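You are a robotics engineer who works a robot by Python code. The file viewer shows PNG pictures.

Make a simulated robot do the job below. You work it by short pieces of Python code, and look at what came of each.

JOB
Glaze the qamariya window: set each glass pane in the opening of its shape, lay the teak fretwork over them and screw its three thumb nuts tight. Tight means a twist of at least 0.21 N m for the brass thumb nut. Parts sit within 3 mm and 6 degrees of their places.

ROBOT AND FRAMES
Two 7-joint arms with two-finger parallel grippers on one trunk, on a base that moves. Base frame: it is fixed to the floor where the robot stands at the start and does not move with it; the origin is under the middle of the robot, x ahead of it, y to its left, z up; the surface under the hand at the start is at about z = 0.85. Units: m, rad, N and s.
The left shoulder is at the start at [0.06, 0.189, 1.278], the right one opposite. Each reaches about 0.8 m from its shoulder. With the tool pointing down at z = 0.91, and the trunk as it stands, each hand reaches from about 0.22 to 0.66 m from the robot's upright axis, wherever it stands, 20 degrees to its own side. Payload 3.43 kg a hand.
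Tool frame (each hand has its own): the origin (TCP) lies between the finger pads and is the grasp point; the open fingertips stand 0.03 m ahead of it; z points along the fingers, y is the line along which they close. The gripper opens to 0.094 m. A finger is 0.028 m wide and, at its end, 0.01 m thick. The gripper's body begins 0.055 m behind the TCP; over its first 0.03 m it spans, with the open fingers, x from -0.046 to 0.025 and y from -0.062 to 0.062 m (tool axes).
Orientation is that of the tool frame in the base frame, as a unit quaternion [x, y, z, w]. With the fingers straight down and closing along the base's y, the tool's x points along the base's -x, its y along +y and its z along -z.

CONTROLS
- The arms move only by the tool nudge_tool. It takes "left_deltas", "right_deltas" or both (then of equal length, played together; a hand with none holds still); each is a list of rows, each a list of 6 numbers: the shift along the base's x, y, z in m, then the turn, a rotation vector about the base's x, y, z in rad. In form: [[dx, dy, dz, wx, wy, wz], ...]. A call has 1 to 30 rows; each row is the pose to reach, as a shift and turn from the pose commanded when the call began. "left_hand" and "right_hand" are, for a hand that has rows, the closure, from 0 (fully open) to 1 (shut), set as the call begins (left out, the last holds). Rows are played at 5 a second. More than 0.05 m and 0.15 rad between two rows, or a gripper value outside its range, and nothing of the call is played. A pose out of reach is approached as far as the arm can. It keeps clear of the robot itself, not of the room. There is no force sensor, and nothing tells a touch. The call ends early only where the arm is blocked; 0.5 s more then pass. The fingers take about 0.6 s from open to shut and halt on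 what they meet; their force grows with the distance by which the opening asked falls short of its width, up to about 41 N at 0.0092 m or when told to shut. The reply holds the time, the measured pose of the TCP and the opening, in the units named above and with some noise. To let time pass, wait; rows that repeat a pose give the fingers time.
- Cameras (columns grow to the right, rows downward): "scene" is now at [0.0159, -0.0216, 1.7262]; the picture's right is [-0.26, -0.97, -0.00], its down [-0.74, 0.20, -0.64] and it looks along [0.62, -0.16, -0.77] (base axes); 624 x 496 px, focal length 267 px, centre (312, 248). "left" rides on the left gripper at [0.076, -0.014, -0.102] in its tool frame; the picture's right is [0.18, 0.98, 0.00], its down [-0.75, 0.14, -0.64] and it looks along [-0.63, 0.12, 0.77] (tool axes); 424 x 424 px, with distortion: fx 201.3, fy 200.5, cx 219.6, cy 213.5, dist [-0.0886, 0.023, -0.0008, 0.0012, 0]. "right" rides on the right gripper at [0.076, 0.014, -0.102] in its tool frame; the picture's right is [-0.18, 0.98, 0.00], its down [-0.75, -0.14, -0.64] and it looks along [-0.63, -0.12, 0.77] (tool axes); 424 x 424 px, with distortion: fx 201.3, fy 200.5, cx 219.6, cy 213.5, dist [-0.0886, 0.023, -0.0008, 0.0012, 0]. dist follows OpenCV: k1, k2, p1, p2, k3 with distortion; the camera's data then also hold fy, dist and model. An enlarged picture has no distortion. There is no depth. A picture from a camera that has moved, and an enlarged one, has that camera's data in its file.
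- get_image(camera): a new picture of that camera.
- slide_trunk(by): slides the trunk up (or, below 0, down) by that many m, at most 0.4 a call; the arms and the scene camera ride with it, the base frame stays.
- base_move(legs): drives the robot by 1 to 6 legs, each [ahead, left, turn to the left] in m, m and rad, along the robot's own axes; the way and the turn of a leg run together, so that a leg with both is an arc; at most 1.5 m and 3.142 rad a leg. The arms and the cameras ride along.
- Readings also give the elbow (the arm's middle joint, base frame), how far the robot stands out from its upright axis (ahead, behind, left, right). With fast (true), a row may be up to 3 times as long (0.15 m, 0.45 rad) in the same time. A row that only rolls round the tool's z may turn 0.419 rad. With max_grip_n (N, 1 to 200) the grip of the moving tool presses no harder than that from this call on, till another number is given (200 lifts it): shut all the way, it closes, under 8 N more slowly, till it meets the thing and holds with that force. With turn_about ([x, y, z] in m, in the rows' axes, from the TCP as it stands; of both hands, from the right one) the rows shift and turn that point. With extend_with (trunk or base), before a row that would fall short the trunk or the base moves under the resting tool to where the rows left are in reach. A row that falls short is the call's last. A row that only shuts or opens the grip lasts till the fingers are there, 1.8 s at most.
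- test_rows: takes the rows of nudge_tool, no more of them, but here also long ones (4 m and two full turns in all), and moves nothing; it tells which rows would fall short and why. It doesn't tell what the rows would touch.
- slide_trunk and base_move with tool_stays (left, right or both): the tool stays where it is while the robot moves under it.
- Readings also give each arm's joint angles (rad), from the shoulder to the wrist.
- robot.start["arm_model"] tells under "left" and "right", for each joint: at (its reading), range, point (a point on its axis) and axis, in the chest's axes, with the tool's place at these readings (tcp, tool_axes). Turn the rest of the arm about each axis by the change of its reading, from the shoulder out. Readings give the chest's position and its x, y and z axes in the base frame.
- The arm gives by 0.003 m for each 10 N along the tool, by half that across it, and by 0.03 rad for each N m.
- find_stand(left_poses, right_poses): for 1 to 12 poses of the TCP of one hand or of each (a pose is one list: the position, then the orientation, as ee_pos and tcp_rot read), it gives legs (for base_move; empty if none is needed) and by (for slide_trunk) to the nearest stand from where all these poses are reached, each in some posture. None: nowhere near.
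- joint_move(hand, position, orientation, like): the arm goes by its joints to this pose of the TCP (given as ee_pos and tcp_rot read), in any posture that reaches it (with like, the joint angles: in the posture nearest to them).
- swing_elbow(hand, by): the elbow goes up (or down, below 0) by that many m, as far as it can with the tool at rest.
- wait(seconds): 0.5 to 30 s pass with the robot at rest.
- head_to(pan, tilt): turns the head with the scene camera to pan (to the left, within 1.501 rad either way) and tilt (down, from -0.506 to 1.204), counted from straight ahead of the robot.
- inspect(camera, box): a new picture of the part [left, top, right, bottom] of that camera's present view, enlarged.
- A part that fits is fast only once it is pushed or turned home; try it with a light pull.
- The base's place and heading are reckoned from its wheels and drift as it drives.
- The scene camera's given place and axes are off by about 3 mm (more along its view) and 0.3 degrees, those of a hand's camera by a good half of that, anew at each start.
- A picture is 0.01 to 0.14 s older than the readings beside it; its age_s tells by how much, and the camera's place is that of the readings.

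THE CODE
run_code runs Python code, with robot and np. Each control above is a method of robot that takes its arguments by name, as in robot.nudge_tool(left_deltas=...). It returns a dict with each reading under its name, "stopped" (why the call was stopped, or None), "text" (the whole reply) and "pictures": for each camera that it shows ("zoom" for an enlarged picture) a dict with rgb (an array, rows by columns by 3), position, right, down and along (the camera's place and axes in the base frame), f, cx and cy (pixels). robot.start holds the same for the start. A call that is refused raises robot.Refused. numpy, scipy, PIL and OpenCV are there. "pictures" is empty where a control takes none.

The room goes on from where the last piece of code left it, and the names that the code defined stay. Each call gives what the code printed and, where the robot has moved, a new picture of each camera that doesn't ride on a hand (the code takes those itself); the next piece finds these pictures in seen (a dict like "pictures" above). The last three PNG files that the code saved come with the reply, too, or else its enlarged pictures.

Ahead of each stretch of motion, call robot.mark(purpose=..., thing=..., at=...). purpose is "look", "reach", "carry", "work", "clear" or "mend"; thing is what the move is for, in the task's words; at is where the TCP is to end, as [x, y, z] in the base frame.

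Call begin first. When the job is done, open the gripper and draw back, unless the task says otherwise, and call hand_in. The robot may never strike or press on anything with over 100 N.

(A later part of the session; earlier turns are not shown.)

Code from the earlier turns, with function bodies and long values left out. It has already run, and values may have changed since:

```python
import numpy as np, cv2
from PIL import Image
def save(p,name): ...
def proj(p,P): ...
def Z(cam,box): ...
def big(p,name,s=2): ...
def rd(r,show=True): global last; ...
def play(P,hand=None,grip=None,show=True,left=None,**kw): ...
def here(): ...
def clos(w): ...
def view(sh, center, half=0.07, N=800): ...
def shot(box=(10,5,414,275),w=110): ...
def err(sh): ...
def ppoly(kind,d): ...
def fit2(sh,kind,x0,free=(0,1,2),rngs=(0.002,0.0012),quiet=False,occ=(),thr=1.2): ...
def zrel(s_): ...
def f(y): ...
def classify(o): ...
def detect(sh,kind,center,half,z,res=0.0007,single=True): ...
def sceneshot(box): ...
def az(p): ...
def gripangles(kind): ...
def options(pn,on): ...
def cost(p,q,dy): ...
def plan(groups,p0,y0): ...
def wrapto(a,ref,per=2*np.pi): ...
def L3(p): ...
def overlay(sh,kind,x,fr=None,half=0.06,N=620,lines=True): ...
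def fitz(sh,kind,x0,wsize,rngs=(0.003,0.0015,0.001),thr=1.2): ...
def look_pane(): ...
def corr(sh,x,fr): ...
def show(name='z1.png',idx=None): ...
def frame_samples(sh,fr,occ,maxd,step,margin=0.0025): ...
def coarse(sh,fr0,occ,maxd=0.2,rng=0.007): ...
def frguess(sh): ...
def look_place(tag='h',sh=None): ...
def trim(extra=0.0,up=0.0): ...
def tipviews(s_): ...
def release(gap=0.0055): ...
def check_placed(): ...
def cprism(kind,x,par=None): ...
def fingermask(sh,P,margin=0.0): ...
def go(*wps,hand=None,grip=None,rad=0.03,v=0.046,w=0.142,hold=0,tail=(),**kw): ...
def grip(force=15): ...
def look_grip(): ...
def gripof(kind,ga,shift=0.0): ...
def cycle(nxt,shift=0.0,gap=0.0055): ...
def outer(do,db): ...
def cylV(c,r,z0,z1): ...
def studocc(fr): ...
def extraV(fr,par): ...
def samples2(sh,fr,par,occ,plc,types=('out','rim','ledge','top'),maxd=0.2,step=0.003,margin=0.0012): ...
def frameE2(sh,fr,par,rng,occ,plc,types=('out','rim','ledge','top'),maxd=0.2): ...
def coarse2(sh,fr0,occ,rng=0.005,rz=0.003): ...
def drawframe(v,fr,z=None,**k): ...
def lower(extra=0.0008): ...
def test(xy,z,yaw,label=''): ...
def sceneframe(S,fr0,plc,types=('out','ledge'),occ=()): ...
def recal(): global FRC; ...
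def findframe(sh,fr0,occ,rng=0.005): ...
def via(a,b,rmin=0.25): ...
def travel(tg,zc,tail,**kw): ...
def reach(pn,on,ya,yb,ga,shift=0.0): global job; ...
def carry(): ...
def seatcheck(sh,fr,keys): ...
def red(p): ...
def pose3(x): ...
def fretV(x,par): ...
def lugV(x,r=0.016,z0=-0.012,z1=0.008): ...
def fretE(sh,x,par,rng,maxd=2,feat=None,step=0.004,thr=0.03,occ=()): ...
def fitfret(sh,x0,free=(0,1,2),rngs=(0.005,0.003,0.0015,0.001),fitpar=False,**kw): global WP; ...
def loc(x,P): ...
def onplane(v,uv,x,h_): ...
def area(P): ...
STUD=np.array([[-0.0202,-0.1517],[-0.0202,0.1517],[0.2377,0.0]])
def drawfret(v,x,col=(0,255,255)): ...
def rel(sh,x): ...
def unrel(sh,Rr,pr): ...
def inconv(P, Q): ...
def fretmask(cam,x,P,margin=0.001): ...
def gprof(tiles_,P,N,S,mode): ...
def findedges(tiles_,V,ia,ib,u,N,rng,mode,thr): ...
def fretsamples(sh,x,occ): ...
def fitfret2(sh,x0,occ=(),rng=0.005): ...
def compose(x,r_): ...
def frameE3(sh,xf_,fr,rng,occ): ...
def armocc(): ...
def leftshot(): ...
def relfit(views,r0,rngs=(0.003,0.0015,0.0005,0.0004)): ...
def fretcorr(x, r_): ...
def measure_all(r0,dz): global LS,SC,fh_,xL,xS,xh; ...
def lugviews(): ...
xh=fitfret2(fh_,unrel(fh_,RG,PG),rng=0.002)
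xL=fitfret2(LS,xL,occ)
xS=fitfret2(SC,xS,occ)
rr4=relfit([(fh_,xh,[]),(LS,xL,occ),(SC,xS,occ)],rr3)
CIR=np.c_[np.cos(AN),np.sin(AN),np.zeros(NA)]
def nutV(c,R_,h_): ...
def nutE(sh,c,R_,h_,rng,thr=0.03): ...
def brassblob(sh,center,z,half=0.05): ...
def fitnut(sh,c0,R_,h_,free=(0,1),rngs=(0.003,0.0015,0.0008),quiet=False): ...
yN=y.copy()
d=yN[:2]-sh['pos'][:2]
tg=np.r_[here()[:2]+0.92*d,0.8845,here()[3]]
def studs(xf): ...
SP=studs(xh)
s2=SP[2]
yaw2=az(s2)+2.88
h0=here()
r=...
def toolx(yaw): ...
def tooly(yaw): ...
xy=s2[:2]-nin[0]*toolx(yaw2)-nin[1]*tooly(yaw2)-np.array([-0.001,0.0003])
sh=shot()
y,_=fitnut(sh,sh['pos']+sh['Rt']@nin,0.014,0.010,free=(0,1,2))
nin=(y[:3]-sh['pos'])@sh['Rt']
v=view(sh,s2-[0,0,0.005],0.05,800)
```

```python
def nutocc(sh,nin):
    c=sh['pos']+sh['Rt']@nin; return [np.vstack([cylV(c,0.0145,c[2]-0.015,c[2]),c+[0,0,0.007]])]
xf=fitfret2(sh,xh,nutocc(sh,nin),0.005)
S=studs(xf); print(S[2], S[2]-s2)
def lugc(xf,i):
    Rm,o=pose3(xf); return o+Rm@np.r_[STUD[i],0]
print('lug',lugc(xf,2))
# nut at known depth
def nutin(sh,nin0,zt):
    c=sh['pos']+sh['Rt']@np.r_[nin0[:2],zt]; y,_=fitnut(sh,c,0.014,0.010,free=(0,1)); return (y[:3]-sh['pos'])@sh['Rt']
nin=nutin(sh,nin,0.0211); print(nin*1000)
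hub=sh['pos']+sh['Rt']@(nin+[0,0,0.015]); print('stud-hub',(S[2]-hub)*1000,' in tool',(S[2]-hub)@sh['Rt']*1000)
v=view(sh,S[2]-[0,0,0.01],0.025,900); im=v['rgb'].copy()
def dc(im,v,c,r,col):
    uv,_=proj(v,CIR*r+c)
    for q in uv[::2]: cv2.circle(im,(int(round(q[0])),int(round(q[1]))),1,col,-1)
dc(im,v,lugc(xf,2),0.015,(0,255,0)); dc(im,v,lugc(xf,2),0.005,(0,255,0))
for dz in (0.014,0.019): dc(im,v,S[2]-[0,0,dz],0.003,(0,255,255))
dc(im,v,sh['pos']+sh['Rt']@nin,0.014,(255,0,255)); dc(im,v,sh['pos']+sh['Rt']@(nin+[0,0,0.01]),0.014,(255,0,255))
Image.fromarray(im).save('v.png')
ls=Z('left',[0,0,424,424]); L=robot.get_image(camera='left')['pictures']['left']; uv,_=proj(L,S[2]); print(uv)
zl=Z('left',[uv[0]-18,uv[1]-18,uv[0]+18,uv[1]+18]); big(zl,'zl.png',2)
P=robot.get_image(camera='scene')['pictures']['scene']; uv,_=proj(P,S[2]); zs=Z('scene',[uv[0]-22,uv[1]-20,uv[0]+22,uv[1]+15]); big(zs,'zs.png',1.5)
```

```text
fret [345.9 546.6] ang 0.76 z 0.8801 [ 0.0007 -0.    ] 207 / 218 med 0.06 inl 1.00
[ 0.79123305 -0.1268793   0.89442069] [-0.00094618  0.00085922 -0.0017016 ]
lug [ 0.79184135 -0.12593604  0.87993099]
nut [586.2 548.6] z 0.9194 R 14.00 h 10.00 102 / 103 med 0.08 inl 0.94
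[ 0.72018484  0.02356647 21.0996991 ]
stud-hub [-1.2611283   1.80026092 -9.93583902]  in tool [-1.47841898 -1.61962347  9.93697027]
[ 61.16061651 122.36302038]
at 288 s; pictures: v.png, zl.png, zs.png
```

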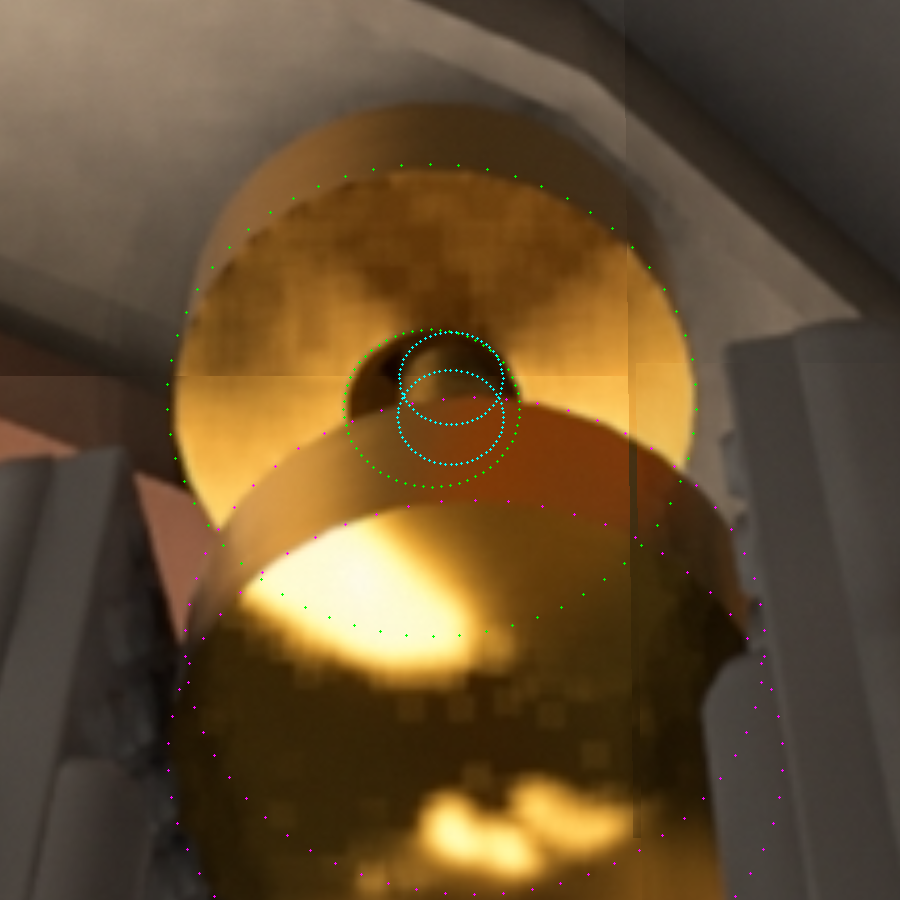

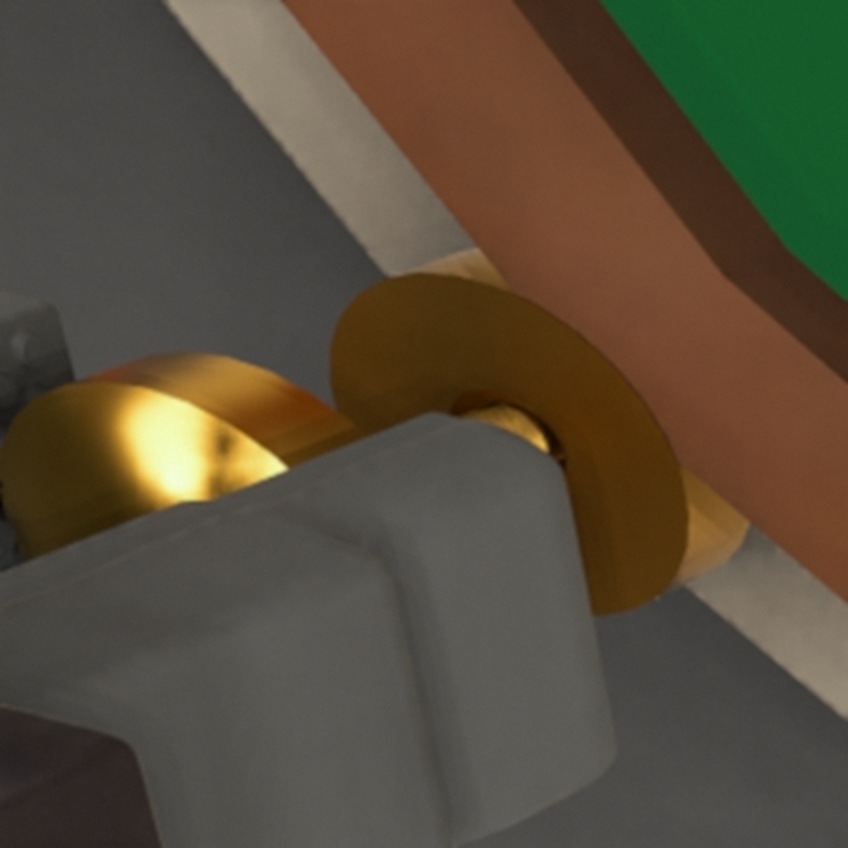

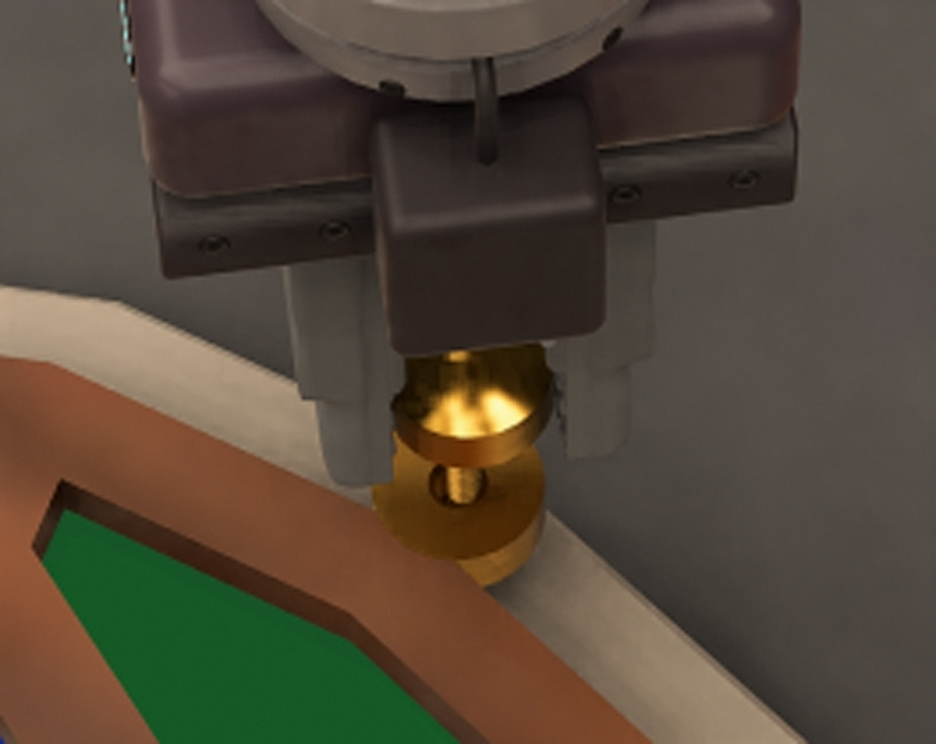

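```python
def meas(i,nin,zt=0.0211,x0=None,rng=0.003,pic=True):
    global sh,xf,S
    sh=shot(); print('err',np.round(err(sh)*1000,2))
    nin=nutin(sh,nin,zt)
    xf=fitfret2(sh,xf if x0 is None else x0,nutocc(sh,nin),rng); S=studs(xf)
    hub=sh['pos']+sh['Rt']@(nin+[0,0,0.015]); d=S[i]-hub
    print('nin',np.round(nin*1000,2),'stud-hub',np.round(d*1000,2),'hub over lug %.2f'%((hub-lugc(xf,i))[2]*1000),'stud-axis',np.round((S[i]-sh['pos']-sh['Rt'][:,2]*0.036)[:2]*1000,2))
    if pic:
        v=view(sh,S[i]-[0,0,0.005],0.035,800); im=v['rgb'].copy()
        dc(im,v,lugc(xf,i),0.015,(0,255,0)); dc(im,v,sh['pos']+sh['Rt']@nin,0.014,(255,0,255)); dc(im,v,sh['pos']+sh['Rt']@(nin+[0,0,0.01]),0.014,(255,0,255))
        Image.fromarray(im).save('v.png')
    return nin,d
d=S[2]-hub
h0=here(); dd=0.85*d[:2]
P=np.array([h0+[*(dd*0.6),-0.003,0],h0+[*dd,-0.006,0],h0+[*dd,-0.0078,0],h0+[*dd,-0.008,0]])
play(P)
nin,d=meas(2,nin)
```

```text
t 288.9 pos [ 0.79   -0.1254  0.9343] yaw(tab) 224.87 z-axis [ 0.0019 -0.0021] w 0.0265 j [-0.159, 0.824, 0.607, 1.253, -0.003, 0.452, -2.868] stopped None
err [-2.36  1.68  0.69 -3.06]
nut [581.3 548.8] z 0.9136 R 14.00 h 10.00 102 / 103 med 0.07 inl 0.95
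fret [343.4 546.7] ang 0.79 z 0.8805 [ 0.0003 -0.0006] 196 / 202 med 0.05 inl 0.99
nin [7.60e-01 1.00e-02 2.11e+01] stud-hub [ 0.19 -0.05 -3.58] hub over lug 18.07 stud-axis [ 0.94 -0.17]
at 289 s; pictures: scene, v.png
```

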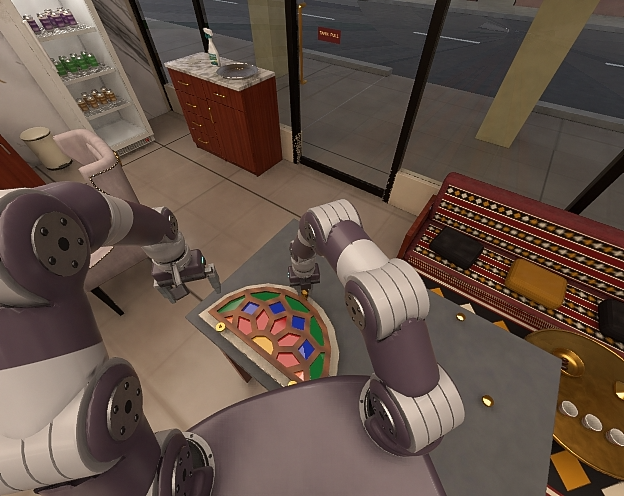

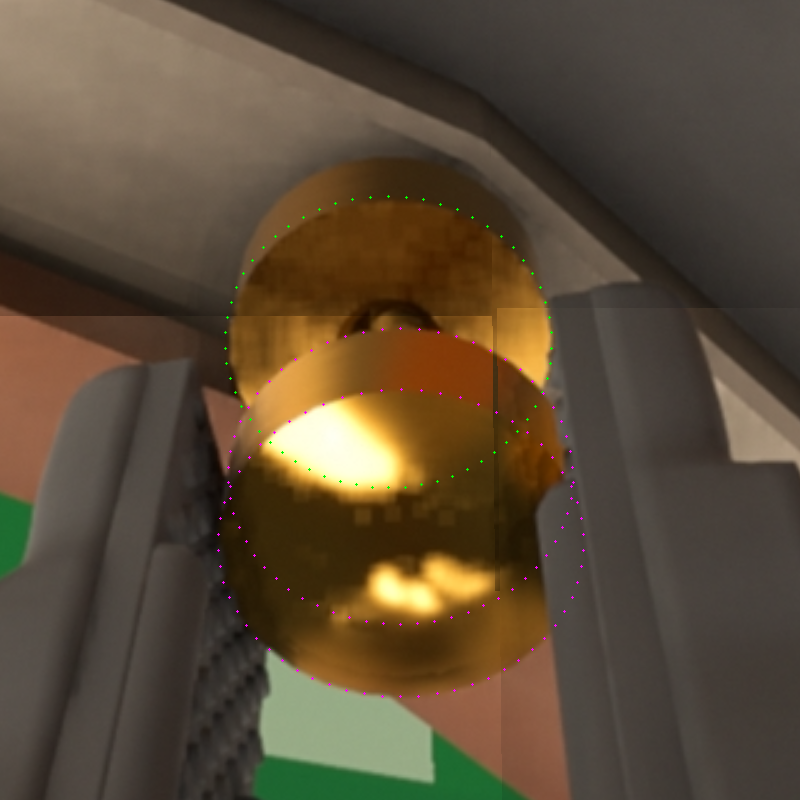

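```python
h0=here()
play(np.array([h0+[0,0,-0.002,0],h0+[0,0,-0.004,0],h0+[0,0,-0.005,0],h0+[0,0,-0.005,0]]))
nin,d=meas(2,nin)
def sz(i,name='zs.png'):
    P=robot.get_image(camera='scene')['pictures']['scene']; uv,_=proj(P,S[i]); zs=Z('scene',[uv[0]-15,uv[1]-14,uv[0]+15,uv[1]+10]); big(zs,name,1.5); return zs
zs=sz(2)
```

```text
t 289.7 pos [ 0.7913 -0.1262  0.9283] yaw(tab) 224.87 z-axis [ 0.0019 -0.0021] w 0.0265 j [-0.157, 0.841, 0.607, 1.243, -0.005, 0.447, -2.868] stopped None
err [-2.48  1.41  0.64 -1.39]
nut [581.4 548.5] z 0.9085 R 14.00 h 10.00 104 / 104 med 0.06 inl 0.96
fret [342.9 545.7] ang 0.87 z 0.8811 [-0.      0.0011] 179 / 182 med 0.05 inl 0.99
nin [ 7.80e-01 -2.00e-02  2.11e+01] stud-hub [-0.43  0.24  1.89] hub over lug 12.60 stud-axis [0.35 0.16]
at 290 s; pictures: scene, v.png, zs.png
```

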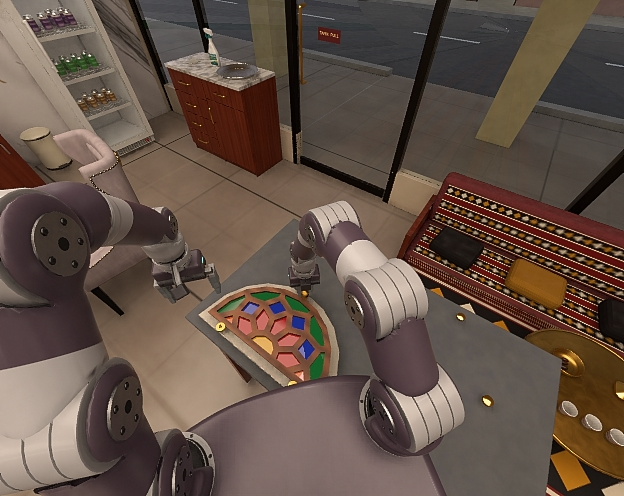

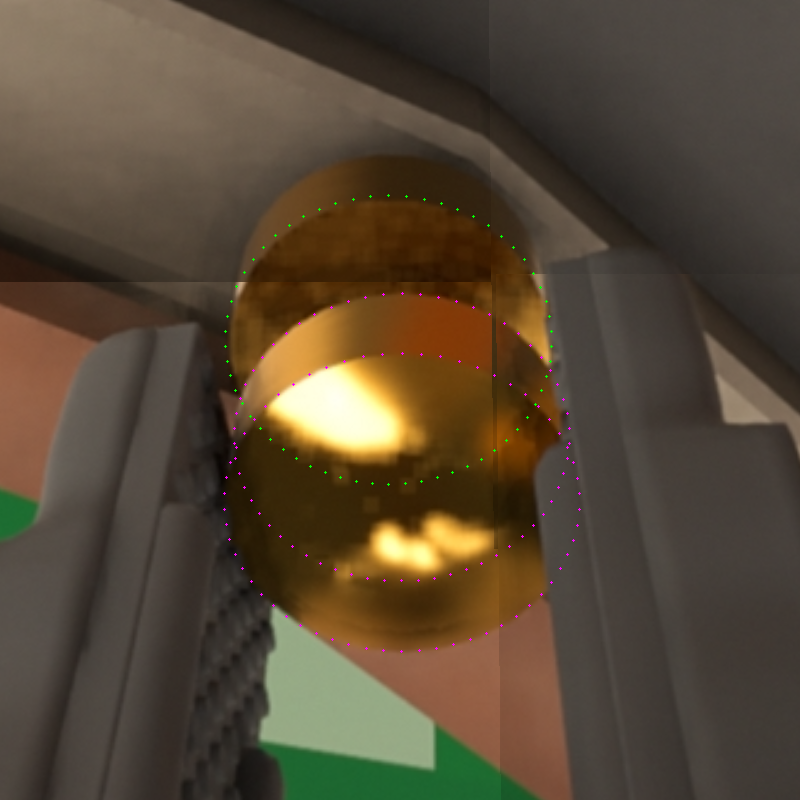

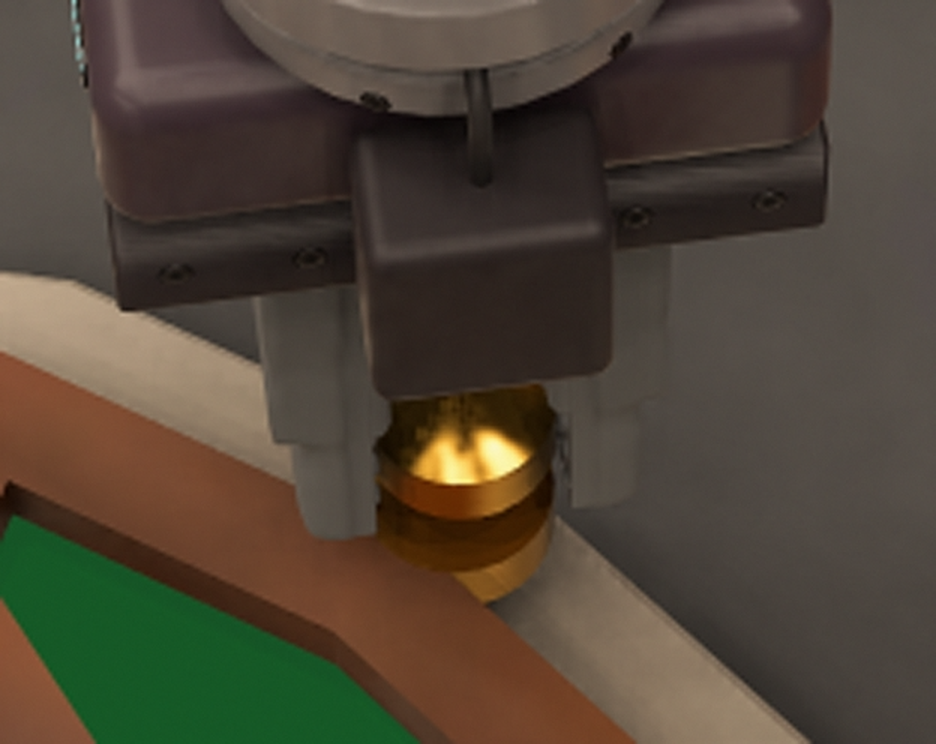

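```python
h0=here()
play(np.array([h0+[0,0,-0.002,0],h0+[0,0,-0.004,0],h0+[0,0,-0.005,0],h0+[0,0,-0.005,0]]))
nin,d=meas(2,nin)
zs=sz(2)
```

```text
t 290.6 pos [ 0.7904 -0.1259  0.9244] yaw(tab) 224.87 z-axis [ 0.002  -0.0001] w 0.0266 j [-0.157, 0.855, 0.607, 1.232, -0.003, 0.442, -2.869] stopped None
err [-2.17 -0.94 -0.93 -2.55]
nut [583.5 547.4] z 0.9020 R 14.00 h 10.00 104 / 104 med 0.08 inl 0.98
fret [344.5 544.7] ang 0.81 z 0.8792 [-0.0013  0.0009] 165 / 167 med 0.06 inl 0.99
nin [ 0.85  0.   21.1 ] stud-hub [-0.93  0.58  6.86] hub over lug 7.63 stud-axis [-0.09  0.47]
at 291 s; pictures: scene, v.png, zs.png
```

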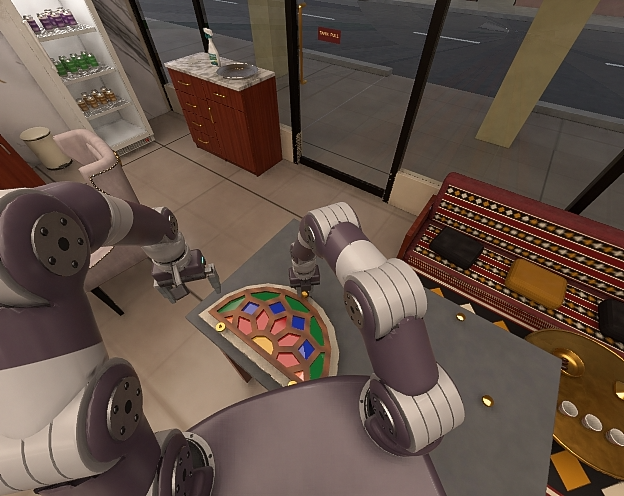

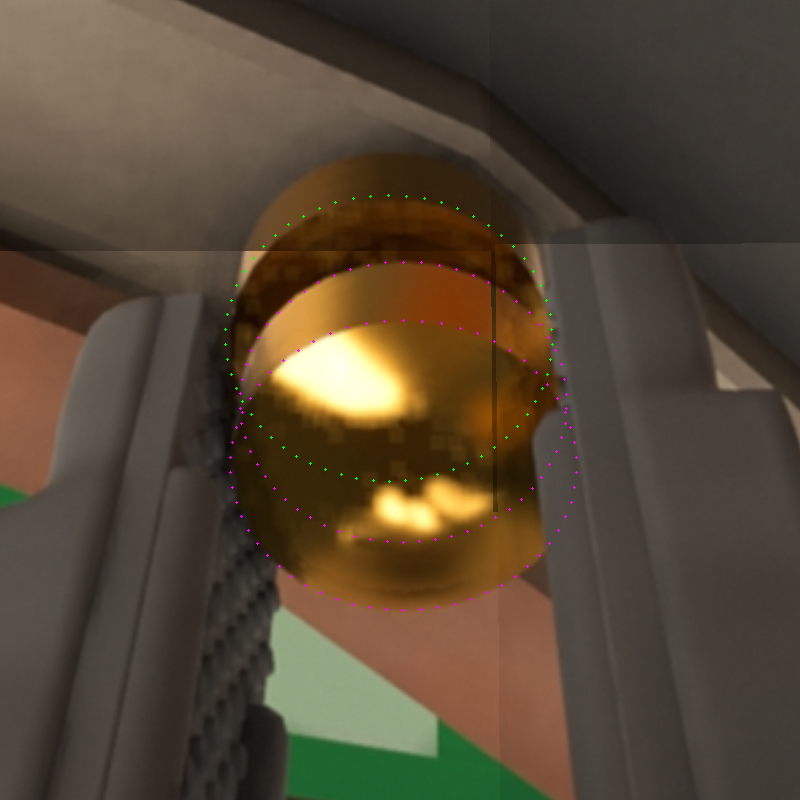

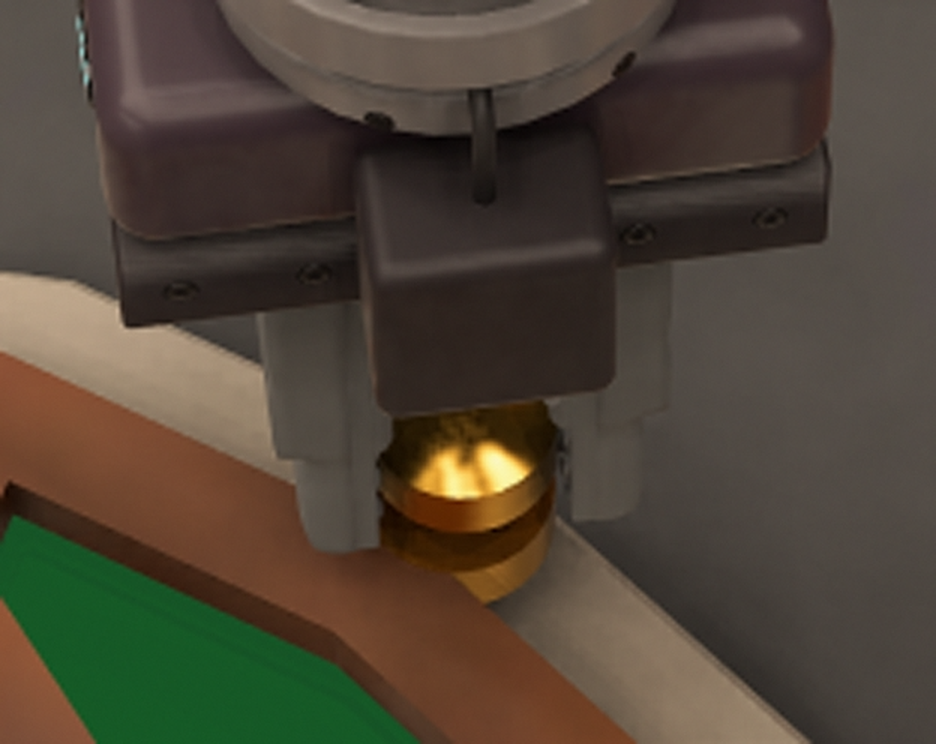

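```python
h0=here(); dd=np.array([-0.0004,0.0004])
play(np.array([h0+[*dd*0.5,-0.002,0],h0+[*dd,-0.004,0],h0+[*dd,-0.005,0],h0+[*dd,-0.005,0]]))
nin,d=meas(2,nin)
zs=sz(2)
```

```text
t 291.5 pos [ 0.791  -0.1263  0.9224] yaw(tab) 224.99 z-axis [ 0.0059 -0.0024] w 0.0266 j [-0.159, 0.864, 0.607, 1.227, -0.007, 0.44, -2.864] stopped None
err [-0.75 -0.94  3.44 -4.31]
nut [584.1 548.5] z 0.9013 R 14.00 h 10.00 105 / 105 med 0.06 inl 0.99
fret [344.9 545.9] ang 0.70 z 0.8804 [-0.0007 -0.0006] 161 / 164 med 0.06 inl 1.00
nin [ 1.03  0.09 21.1 ] stud-hub [-1.36  0.45  8.71] hub over lug 5.78 stud-axis [-0.35  0.23]
at 292 s; pictures: scene, v.png, zs.png
```

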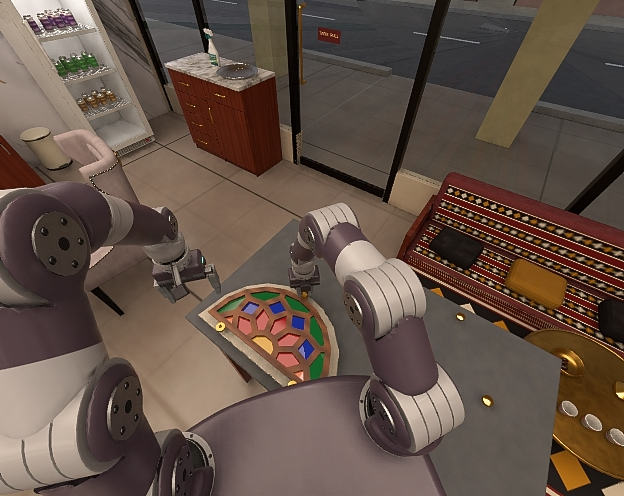

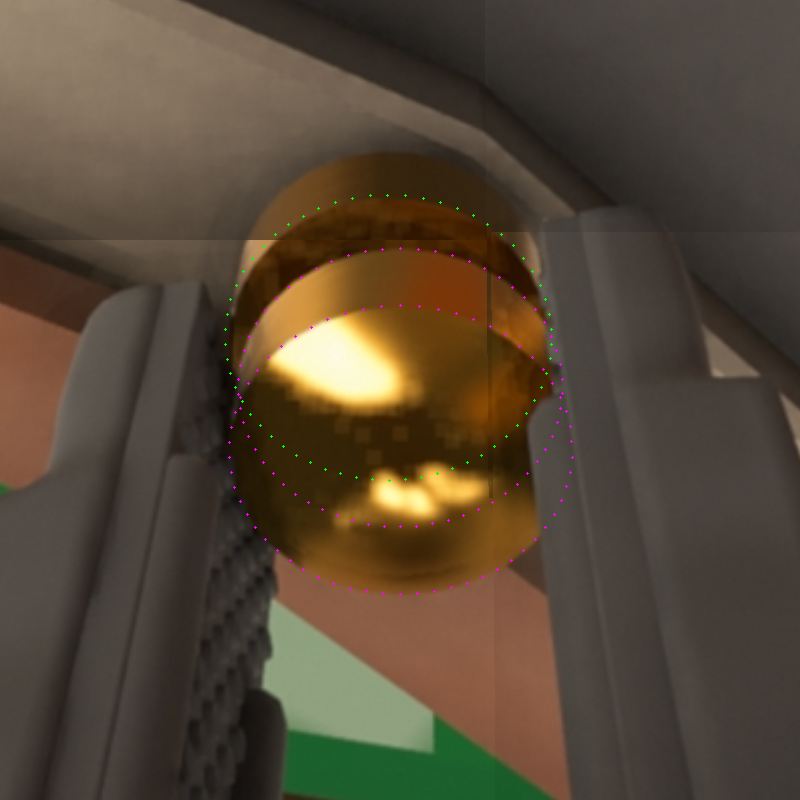

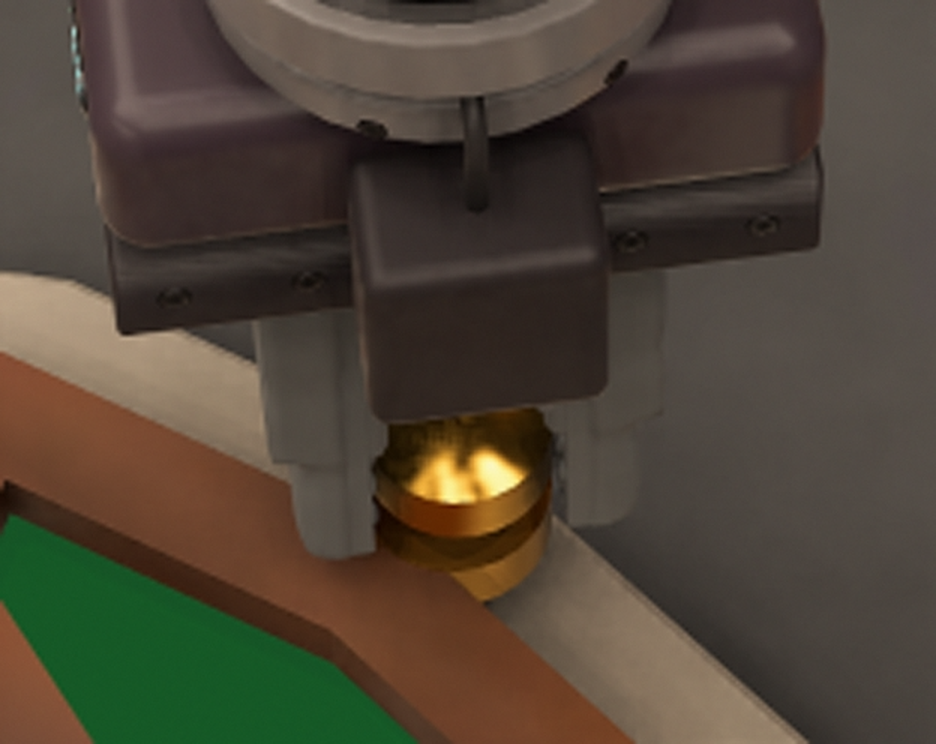

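```python
def rollprof(A,w=0.41,acc=0.45):
    n=1
    while True:
        k=np.arange(n); sp=np.minimum(1,np.minimum(acc*(k+0.8),acc*(n-k-0.4)))
        if sp.sum()*w>=abs(A): break
        n+=1
    return np.cumsum(sp)/sp.sum()
def roll(A,dz=0,dxy=(0,0),hold=0,**kw):
    u=rollprof(A); u=np.r_[u,np.ones(hold)]; P=here()+u[:,None]*np.array([dxy[0],dxy[1],dz,A])
    if dz or np.any(dxy): kw['fast']=True
    return play(P,**kw)
robot.mark(purpose='work',thing='brass thumb nut',at=[float(s2[0]),float(s2[1]),0.917])
r=roll(-5.75)
print(r['text'][:200]); print(r["right joints allow a turn about the tool's z of"])
nin,d=meas(2,nin)
zs=sz(2)
```

```text
t 295.1 pos [ 0.7917 -0.1247  0.9205] yaw(tab) -104.24 z-axis [ 0.0004 -0.002 ] w 0.0266 j [-0.157, 0.866, 0.606, 1.223, -0.005, 0.443, 2.88] stopped None
clock: 295.1
left_ee_pos: [0.7245, 0.1612, 1.1683]
left_tcp_rot: [0.007, 1.0, 0.0, -0.001]
left_width: 0.094
left_joint angles: [-0.07, 0.344, 0.065, 2.007, -0.002, 0.728, 0.072]
left_elbow: [0.5166, 
[0.0, -5.76]
err [-0.41 -1.11  2.54  1.05]
nut [583.8 548.8] z 0.9004 R 14.00 h 10.00 103 / 103 med 0.04 inl 0.99
fret [345.2 547.1] ang 0.46 z 0.8810 [-0.     -0.0018] 213 / 214 med 0.05 inl 0.99
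nin [8.70e-01 2.00e-02 2.11e+01] stud-hub [-1.02 -0.07 10.33] hub over lug 4.16 stud-axis [-0.21  0.25]
at 295 s; pictures: scene, v.png, zs.png
```

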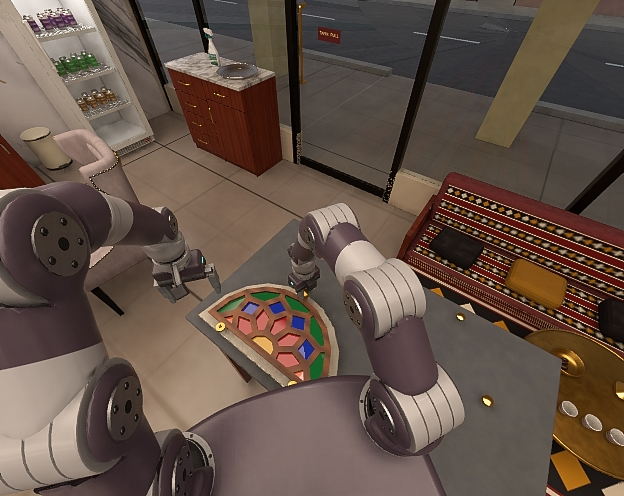

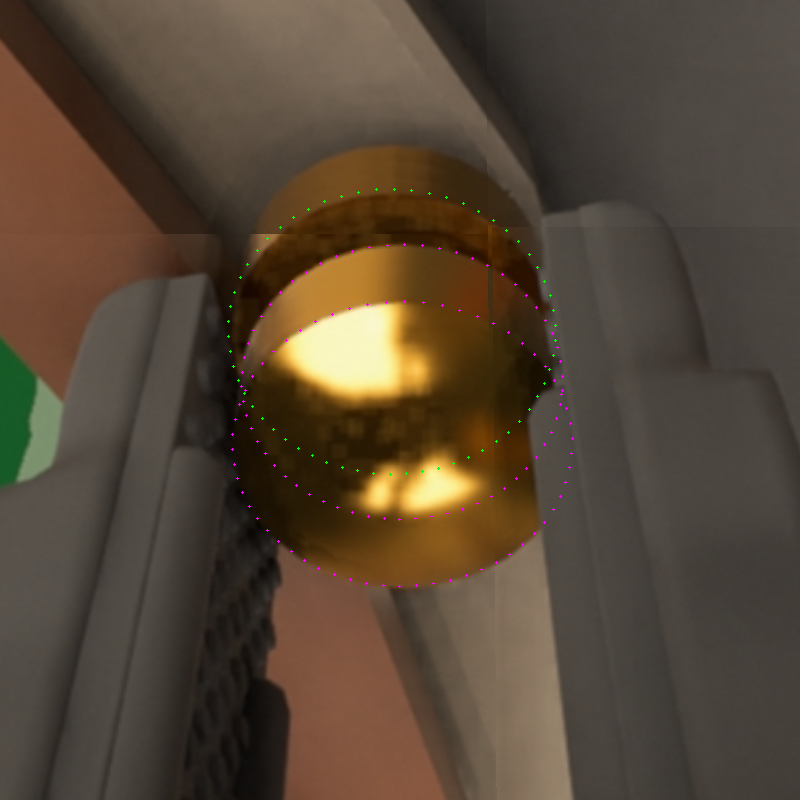

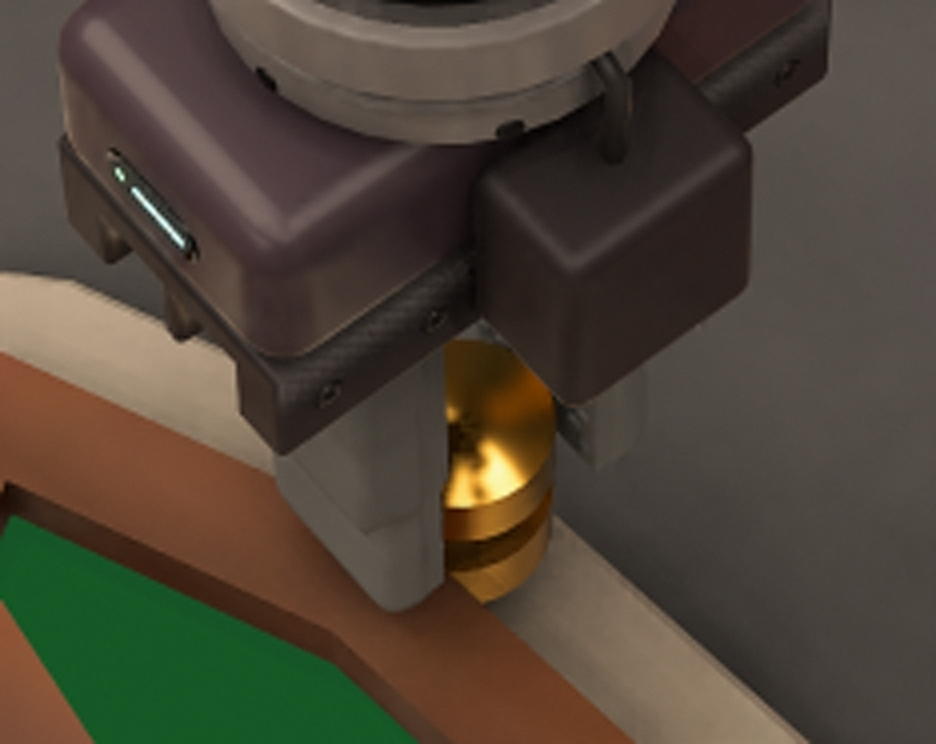

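```python
def roll(A,dz=0,dxy=(0,0),hold=0,pre=0,**kw):
    u=rollprof(A); u=np.r_[np.zeros(pre),u,np.ones(hold)]; P=here()+u[:,None]*np.array([dxy[0],dxy[1],dz,A])
    if dz or np.any(dxy): kw['fast']=True
    return play(P,**kw)
t0=last['clock']
r=roll(5.75,pre=1,hand=clos(0.037)); print(last['clock']-t0,len(rollprof(5.75)))
def measfree(i,pic=True):
    # nut stands on the stud: fit its height along the stud's axis
    global sh,xf,S
    sh=shot(); e=err(sh)
    c=np.r_[S[i][:2],lugc(xf,i)[2]+0.018]
    xf=fitfret2(sh,xf,[np.vstack([cylV(c,0.016,c[2]-0.018,c[2]+0.003),c+[0,0,0.01]])],0.003); S=studs(xf); lg=lugc(xf,i)
    best=None
    for dz in (0.015,0.017,0.019,0.021):
        y,f=fitnut(sh,np.r_[S[i][:2],lg[2]+dz],0.014,0.010,free=(0,1,2),rngs=(0.0015,0.0008,0.0005),quiet=True); sc=np.sum(abs(f)<0.2)
        if best is None or sc>best[0]: best=(sc,y,len(f))
    y=best[1]; cam=sh['tiles'][0]['position']; rr=y[:3]-cam; u=((S[i][:2]-cam[:2])@rr[:2])/(rr[:2]@rr[:2]); ya=cam+u*rr
    print('err',np.round(e*1000,2),'| nut-stud',np.round((y[:2]-S[i][:2])*1000,2),'hub over lug %.2f (on axis %.2f)'%((y[2]-0.015-lg[2])*1000,(ya[2]-0.015-lg[2])*1000),best[0],best[2],'in tool',np.round((y[:3]-sh['pos'])@sh['Rt']*1000,2),'stud-axis',np.round((S[i]-sh['pos']-sh['Rt'][:,2]*0.025)[:2]*1000,2))
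    if pic:
        v=view(sh,S[i]-[0,0,0.005],0.035,800); im=v['rgb'].copy()
        dc(im,v,lg,0.015,(0,255,0)); dc(im,v,y[:3],0.014,(255,0,255)); dc(im,v,y[:3]-[0,0,0.01],0.014,(255,0,255))
        Image.fromarray(im).save('v.png')
    return y
y=measfree(2); zs1=sz(2)
```

```text
t 299.1 pos [ 0.7904 -0.1249  0.9181] yaw(tab) 225.22 z-axis [0.0061 0.0016] w 0.0367 j [-0.157, 0.871, 0.606, 1.23, 0.003, 0.428, -2.878] stopped None
4.0 16
fret [345.2 545.5] ang 0.82 z 0.8796 [ 0.0004 -0.0022] 154 / 155 med 0.06 inl 1.00
err [-1.47 -0.48 -1.21  0.14] | nut-stud [ 1.1  -0.27] hub over lug 4.29 (on axis 2.57) 141 147 in tool [ 1.82  0.6  18.65] stud-axis [ 0.61 -0.58]
at 299 s; pictures: scene, v.png, zs.png
```

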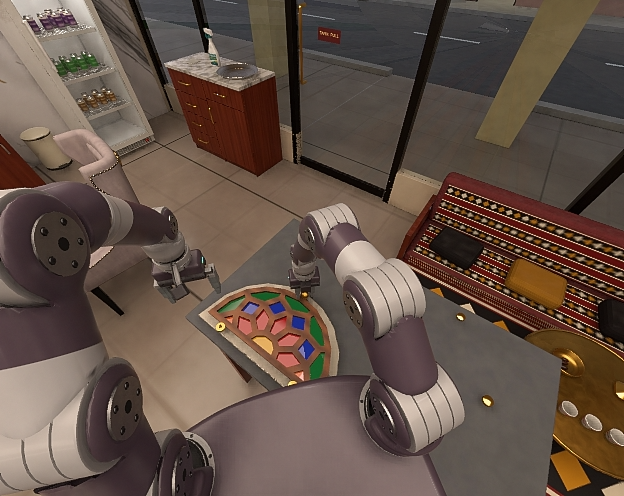

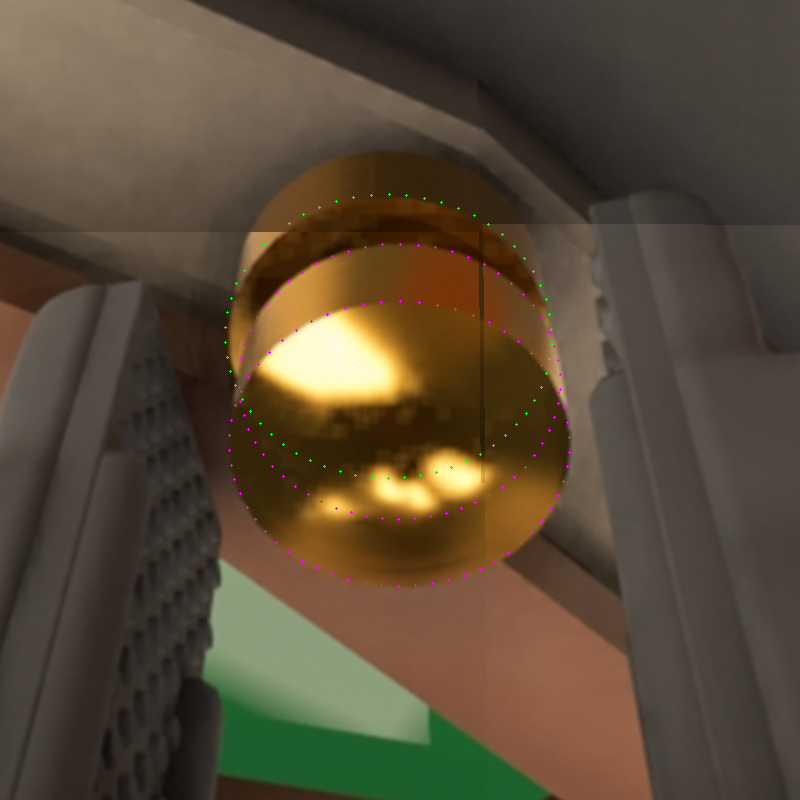

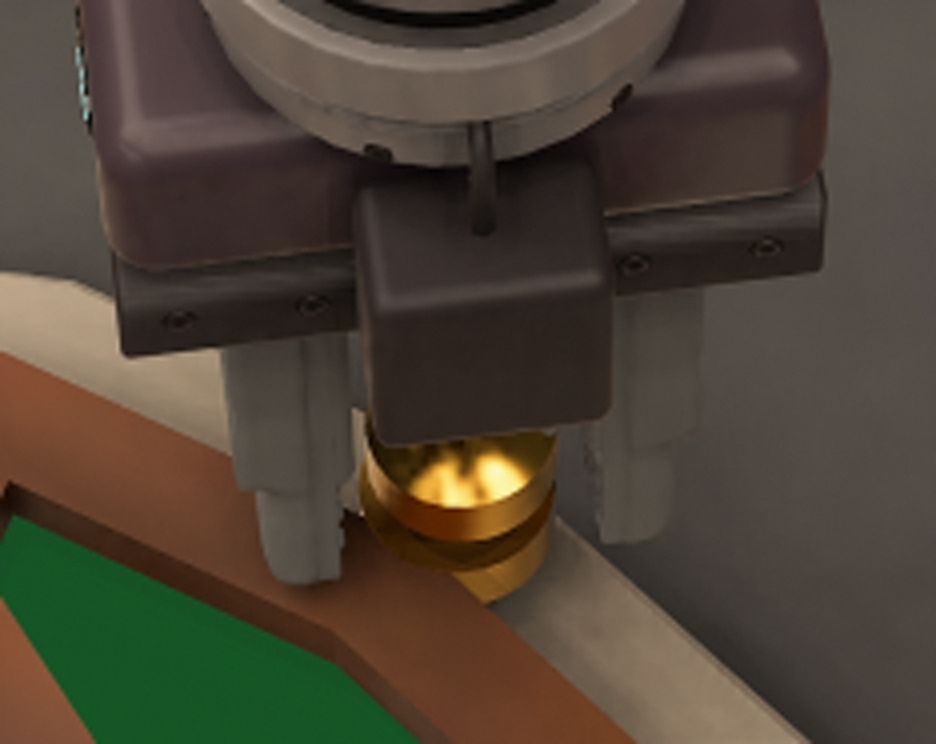

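```python
def ctile(cam,P,px):
    F=robot.get_image(camera=cam)['pictures'][cam]; uv,_=proj(F,np.array(P)); H_,W_=F['rgb'].shape[:2]; py=int(round(px*H_/W_))
    l=int(np.clip(uv[0]-px/2,0,W_-px)); t=int(np.clip(uv[1]-py/2,0,H_-py)); return Z(cam,[l,t,l+px,t+py])
def vview(p,center,half,N=700):
    return view(dict(tiles=[p],full=p),center,half,N)
ts=ctile('scene',S[2],104); tl=ctile('left',S[2],70)
lg=lugc(xf,2)
# fretwork fits in scene and left views give the lug there
shS=sceneshot([190,270,345,400]); xS2=fitfret2(shS,xS,armocc(),0.005)
shL=leftshot(); xL2=fitfret2(shL,xL,armocc(),0.005)
ims=[]
for p,x_ in ((ts,xS2),(tl,xL2)):
    l_=lugc(x_,2); s_=studs(x_)[2]; v=vview(p,l_+[0,0,0.01],0.03,700); im=v['rgb'].copy()
    dc(im,v,l_,0.015,(0,255,0))
    for off,hh,col in (((0,0),0.00257,(255,0,255)),((0.0011,-0.0003),0.00429,(0,255,255))):
        c=np.r_[s_[:2]+off,l_[2]+hh+0.015]; dc(im,v,c,0.014,col); dc(im,v,c-[0,0,0.01],0.014,col)
    ims.append(im)
Image.fromarray(np.hstack(ims)).save('v.png')
```

```text
fret [342.8 550.1] ang 0.49 z 0.8792 [ 0.0029 -0.002 ] 853 / 902 med 0.10 inl 0.98
fret [350.2 547.6] ang 0.79 z 0.8817 [-0.0005 -0.0043] 639 / 686 med 0.09 inl 0.92
at 299 s; pictures: v.png
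```

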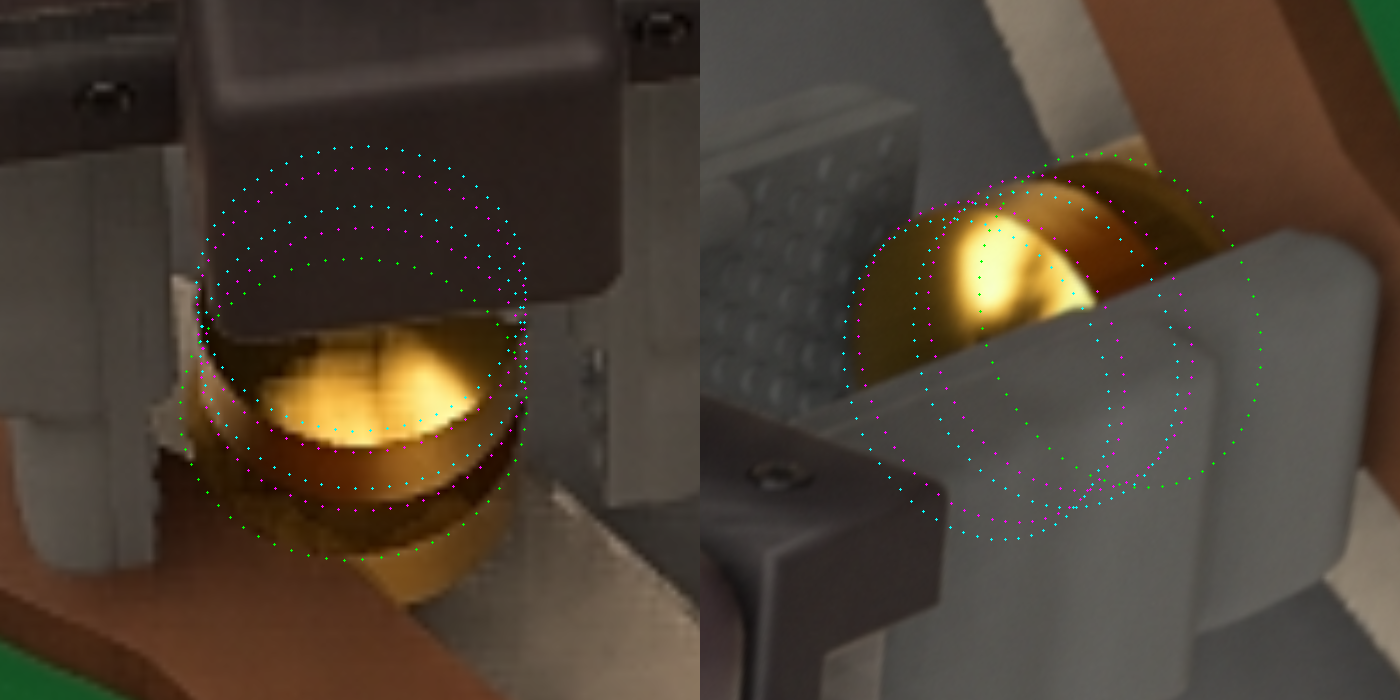

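```python
t0=last['clock']
r=roll(-5.75,pre=1,hand=1.0); print(last['clock']-t0)
y=measfree(2); zs1=sz(2)
```

```text
t 303.5 pos [ 0.7898 -0.1268  0.9171] yaw(tab) -104.60 z-axis [-0.0039 -0.0008] w 0.0264 j [-0.157, 0.878, 0.599, 1.227, -0.002, 0.438, 2.88] stopped None
4.399999999999977
fret [344.1 549.9] ang 0.33 z 0.8808 [-0.0009 -0.0041] 202 / 202 med 0.04 inl 0.99
err [-0.69  0.59 -0.72 -4.54] | nut-stud [1.05 0.13] hub over lug 3.16 (on axis 1.56) 96 100 in tool [ 2.360e+00 -1.000e-02  1.859e+01] stud-axis [1.14 0.81]
at 304 s; pictures: scene, v.png, zs.png
```

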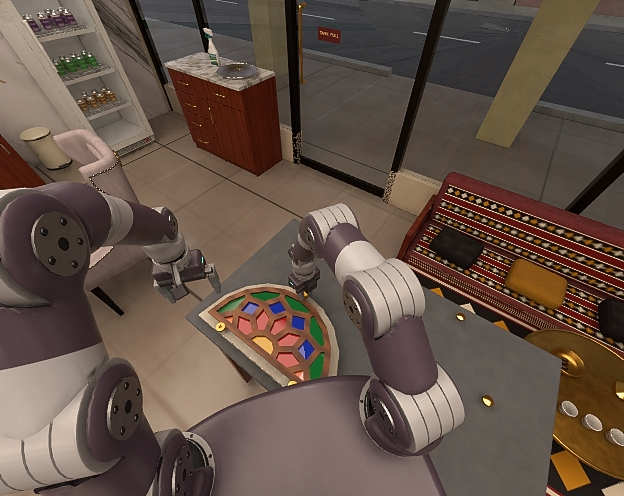

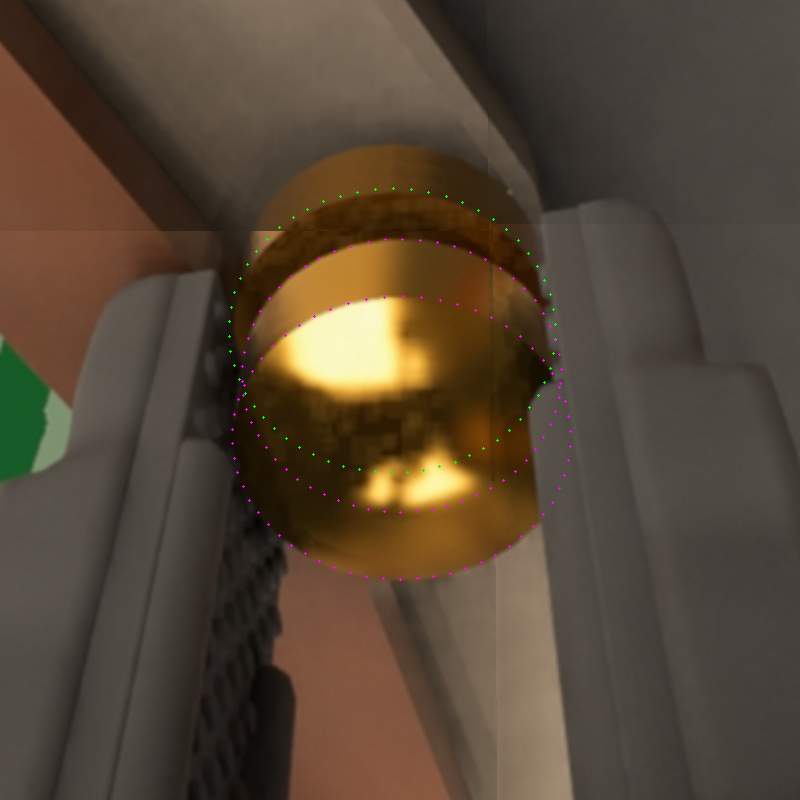

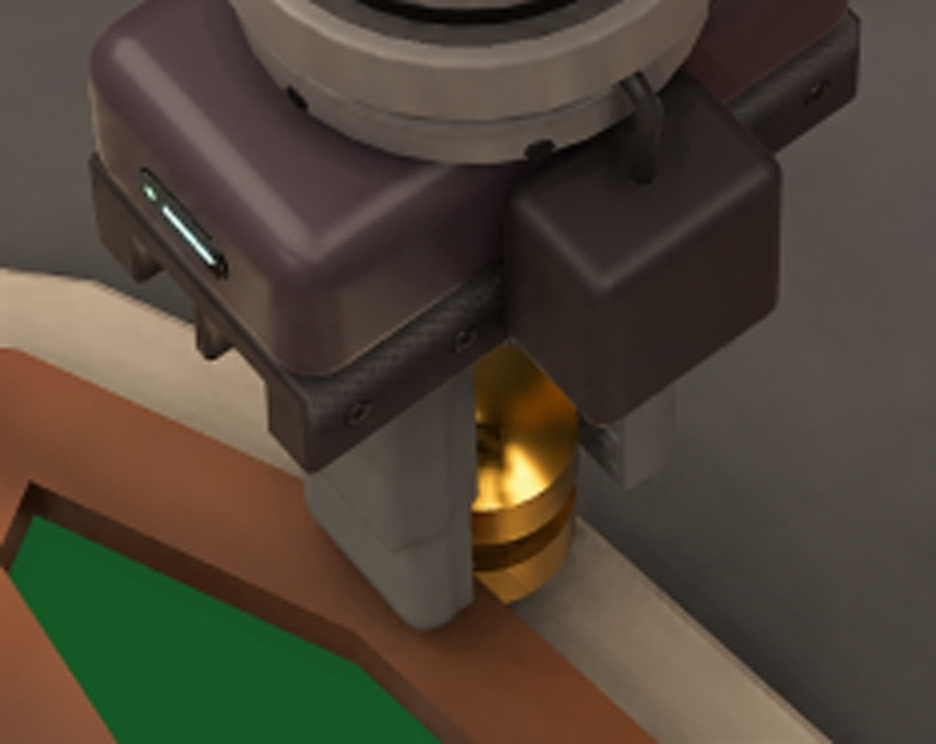

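```python
def stroke(A=5.75,grip=None,**kw):
    roll(A,pre=1,hand=clos(0.037),show=False)
    return roll(-A,pre=1,hand=1.0,grip=grip,**kw)
r=stroke()
y=measfree(2); zs1=sz(2)
```

```text
t 312.2 pos [ 0.7904 -0.1256  0.9167] yaw(tab) -104.83 z-axis [0. 0.] w 0.0268 j [-0.157, 0.881, 0.592, 1.234, -0.007, 0.431, 2.89] stopped None
fret [344.3 547.6] ang 0.46 z 0.8808 [-0.0001 -0.0023] 201 / 201 med 0.04 inl 0.99
err [-1.74 -0.53 -1.4  -9.39] | nut-stud [1.03 0.13] hub over lug 2.22 (on axis 0.65) 100 103 in tool [2.120e+00 1.000e-02 1.922e+01] stud-axis [0.94 0.7 ]
at 312 s; pictures: scene, v.png, zs.png
```

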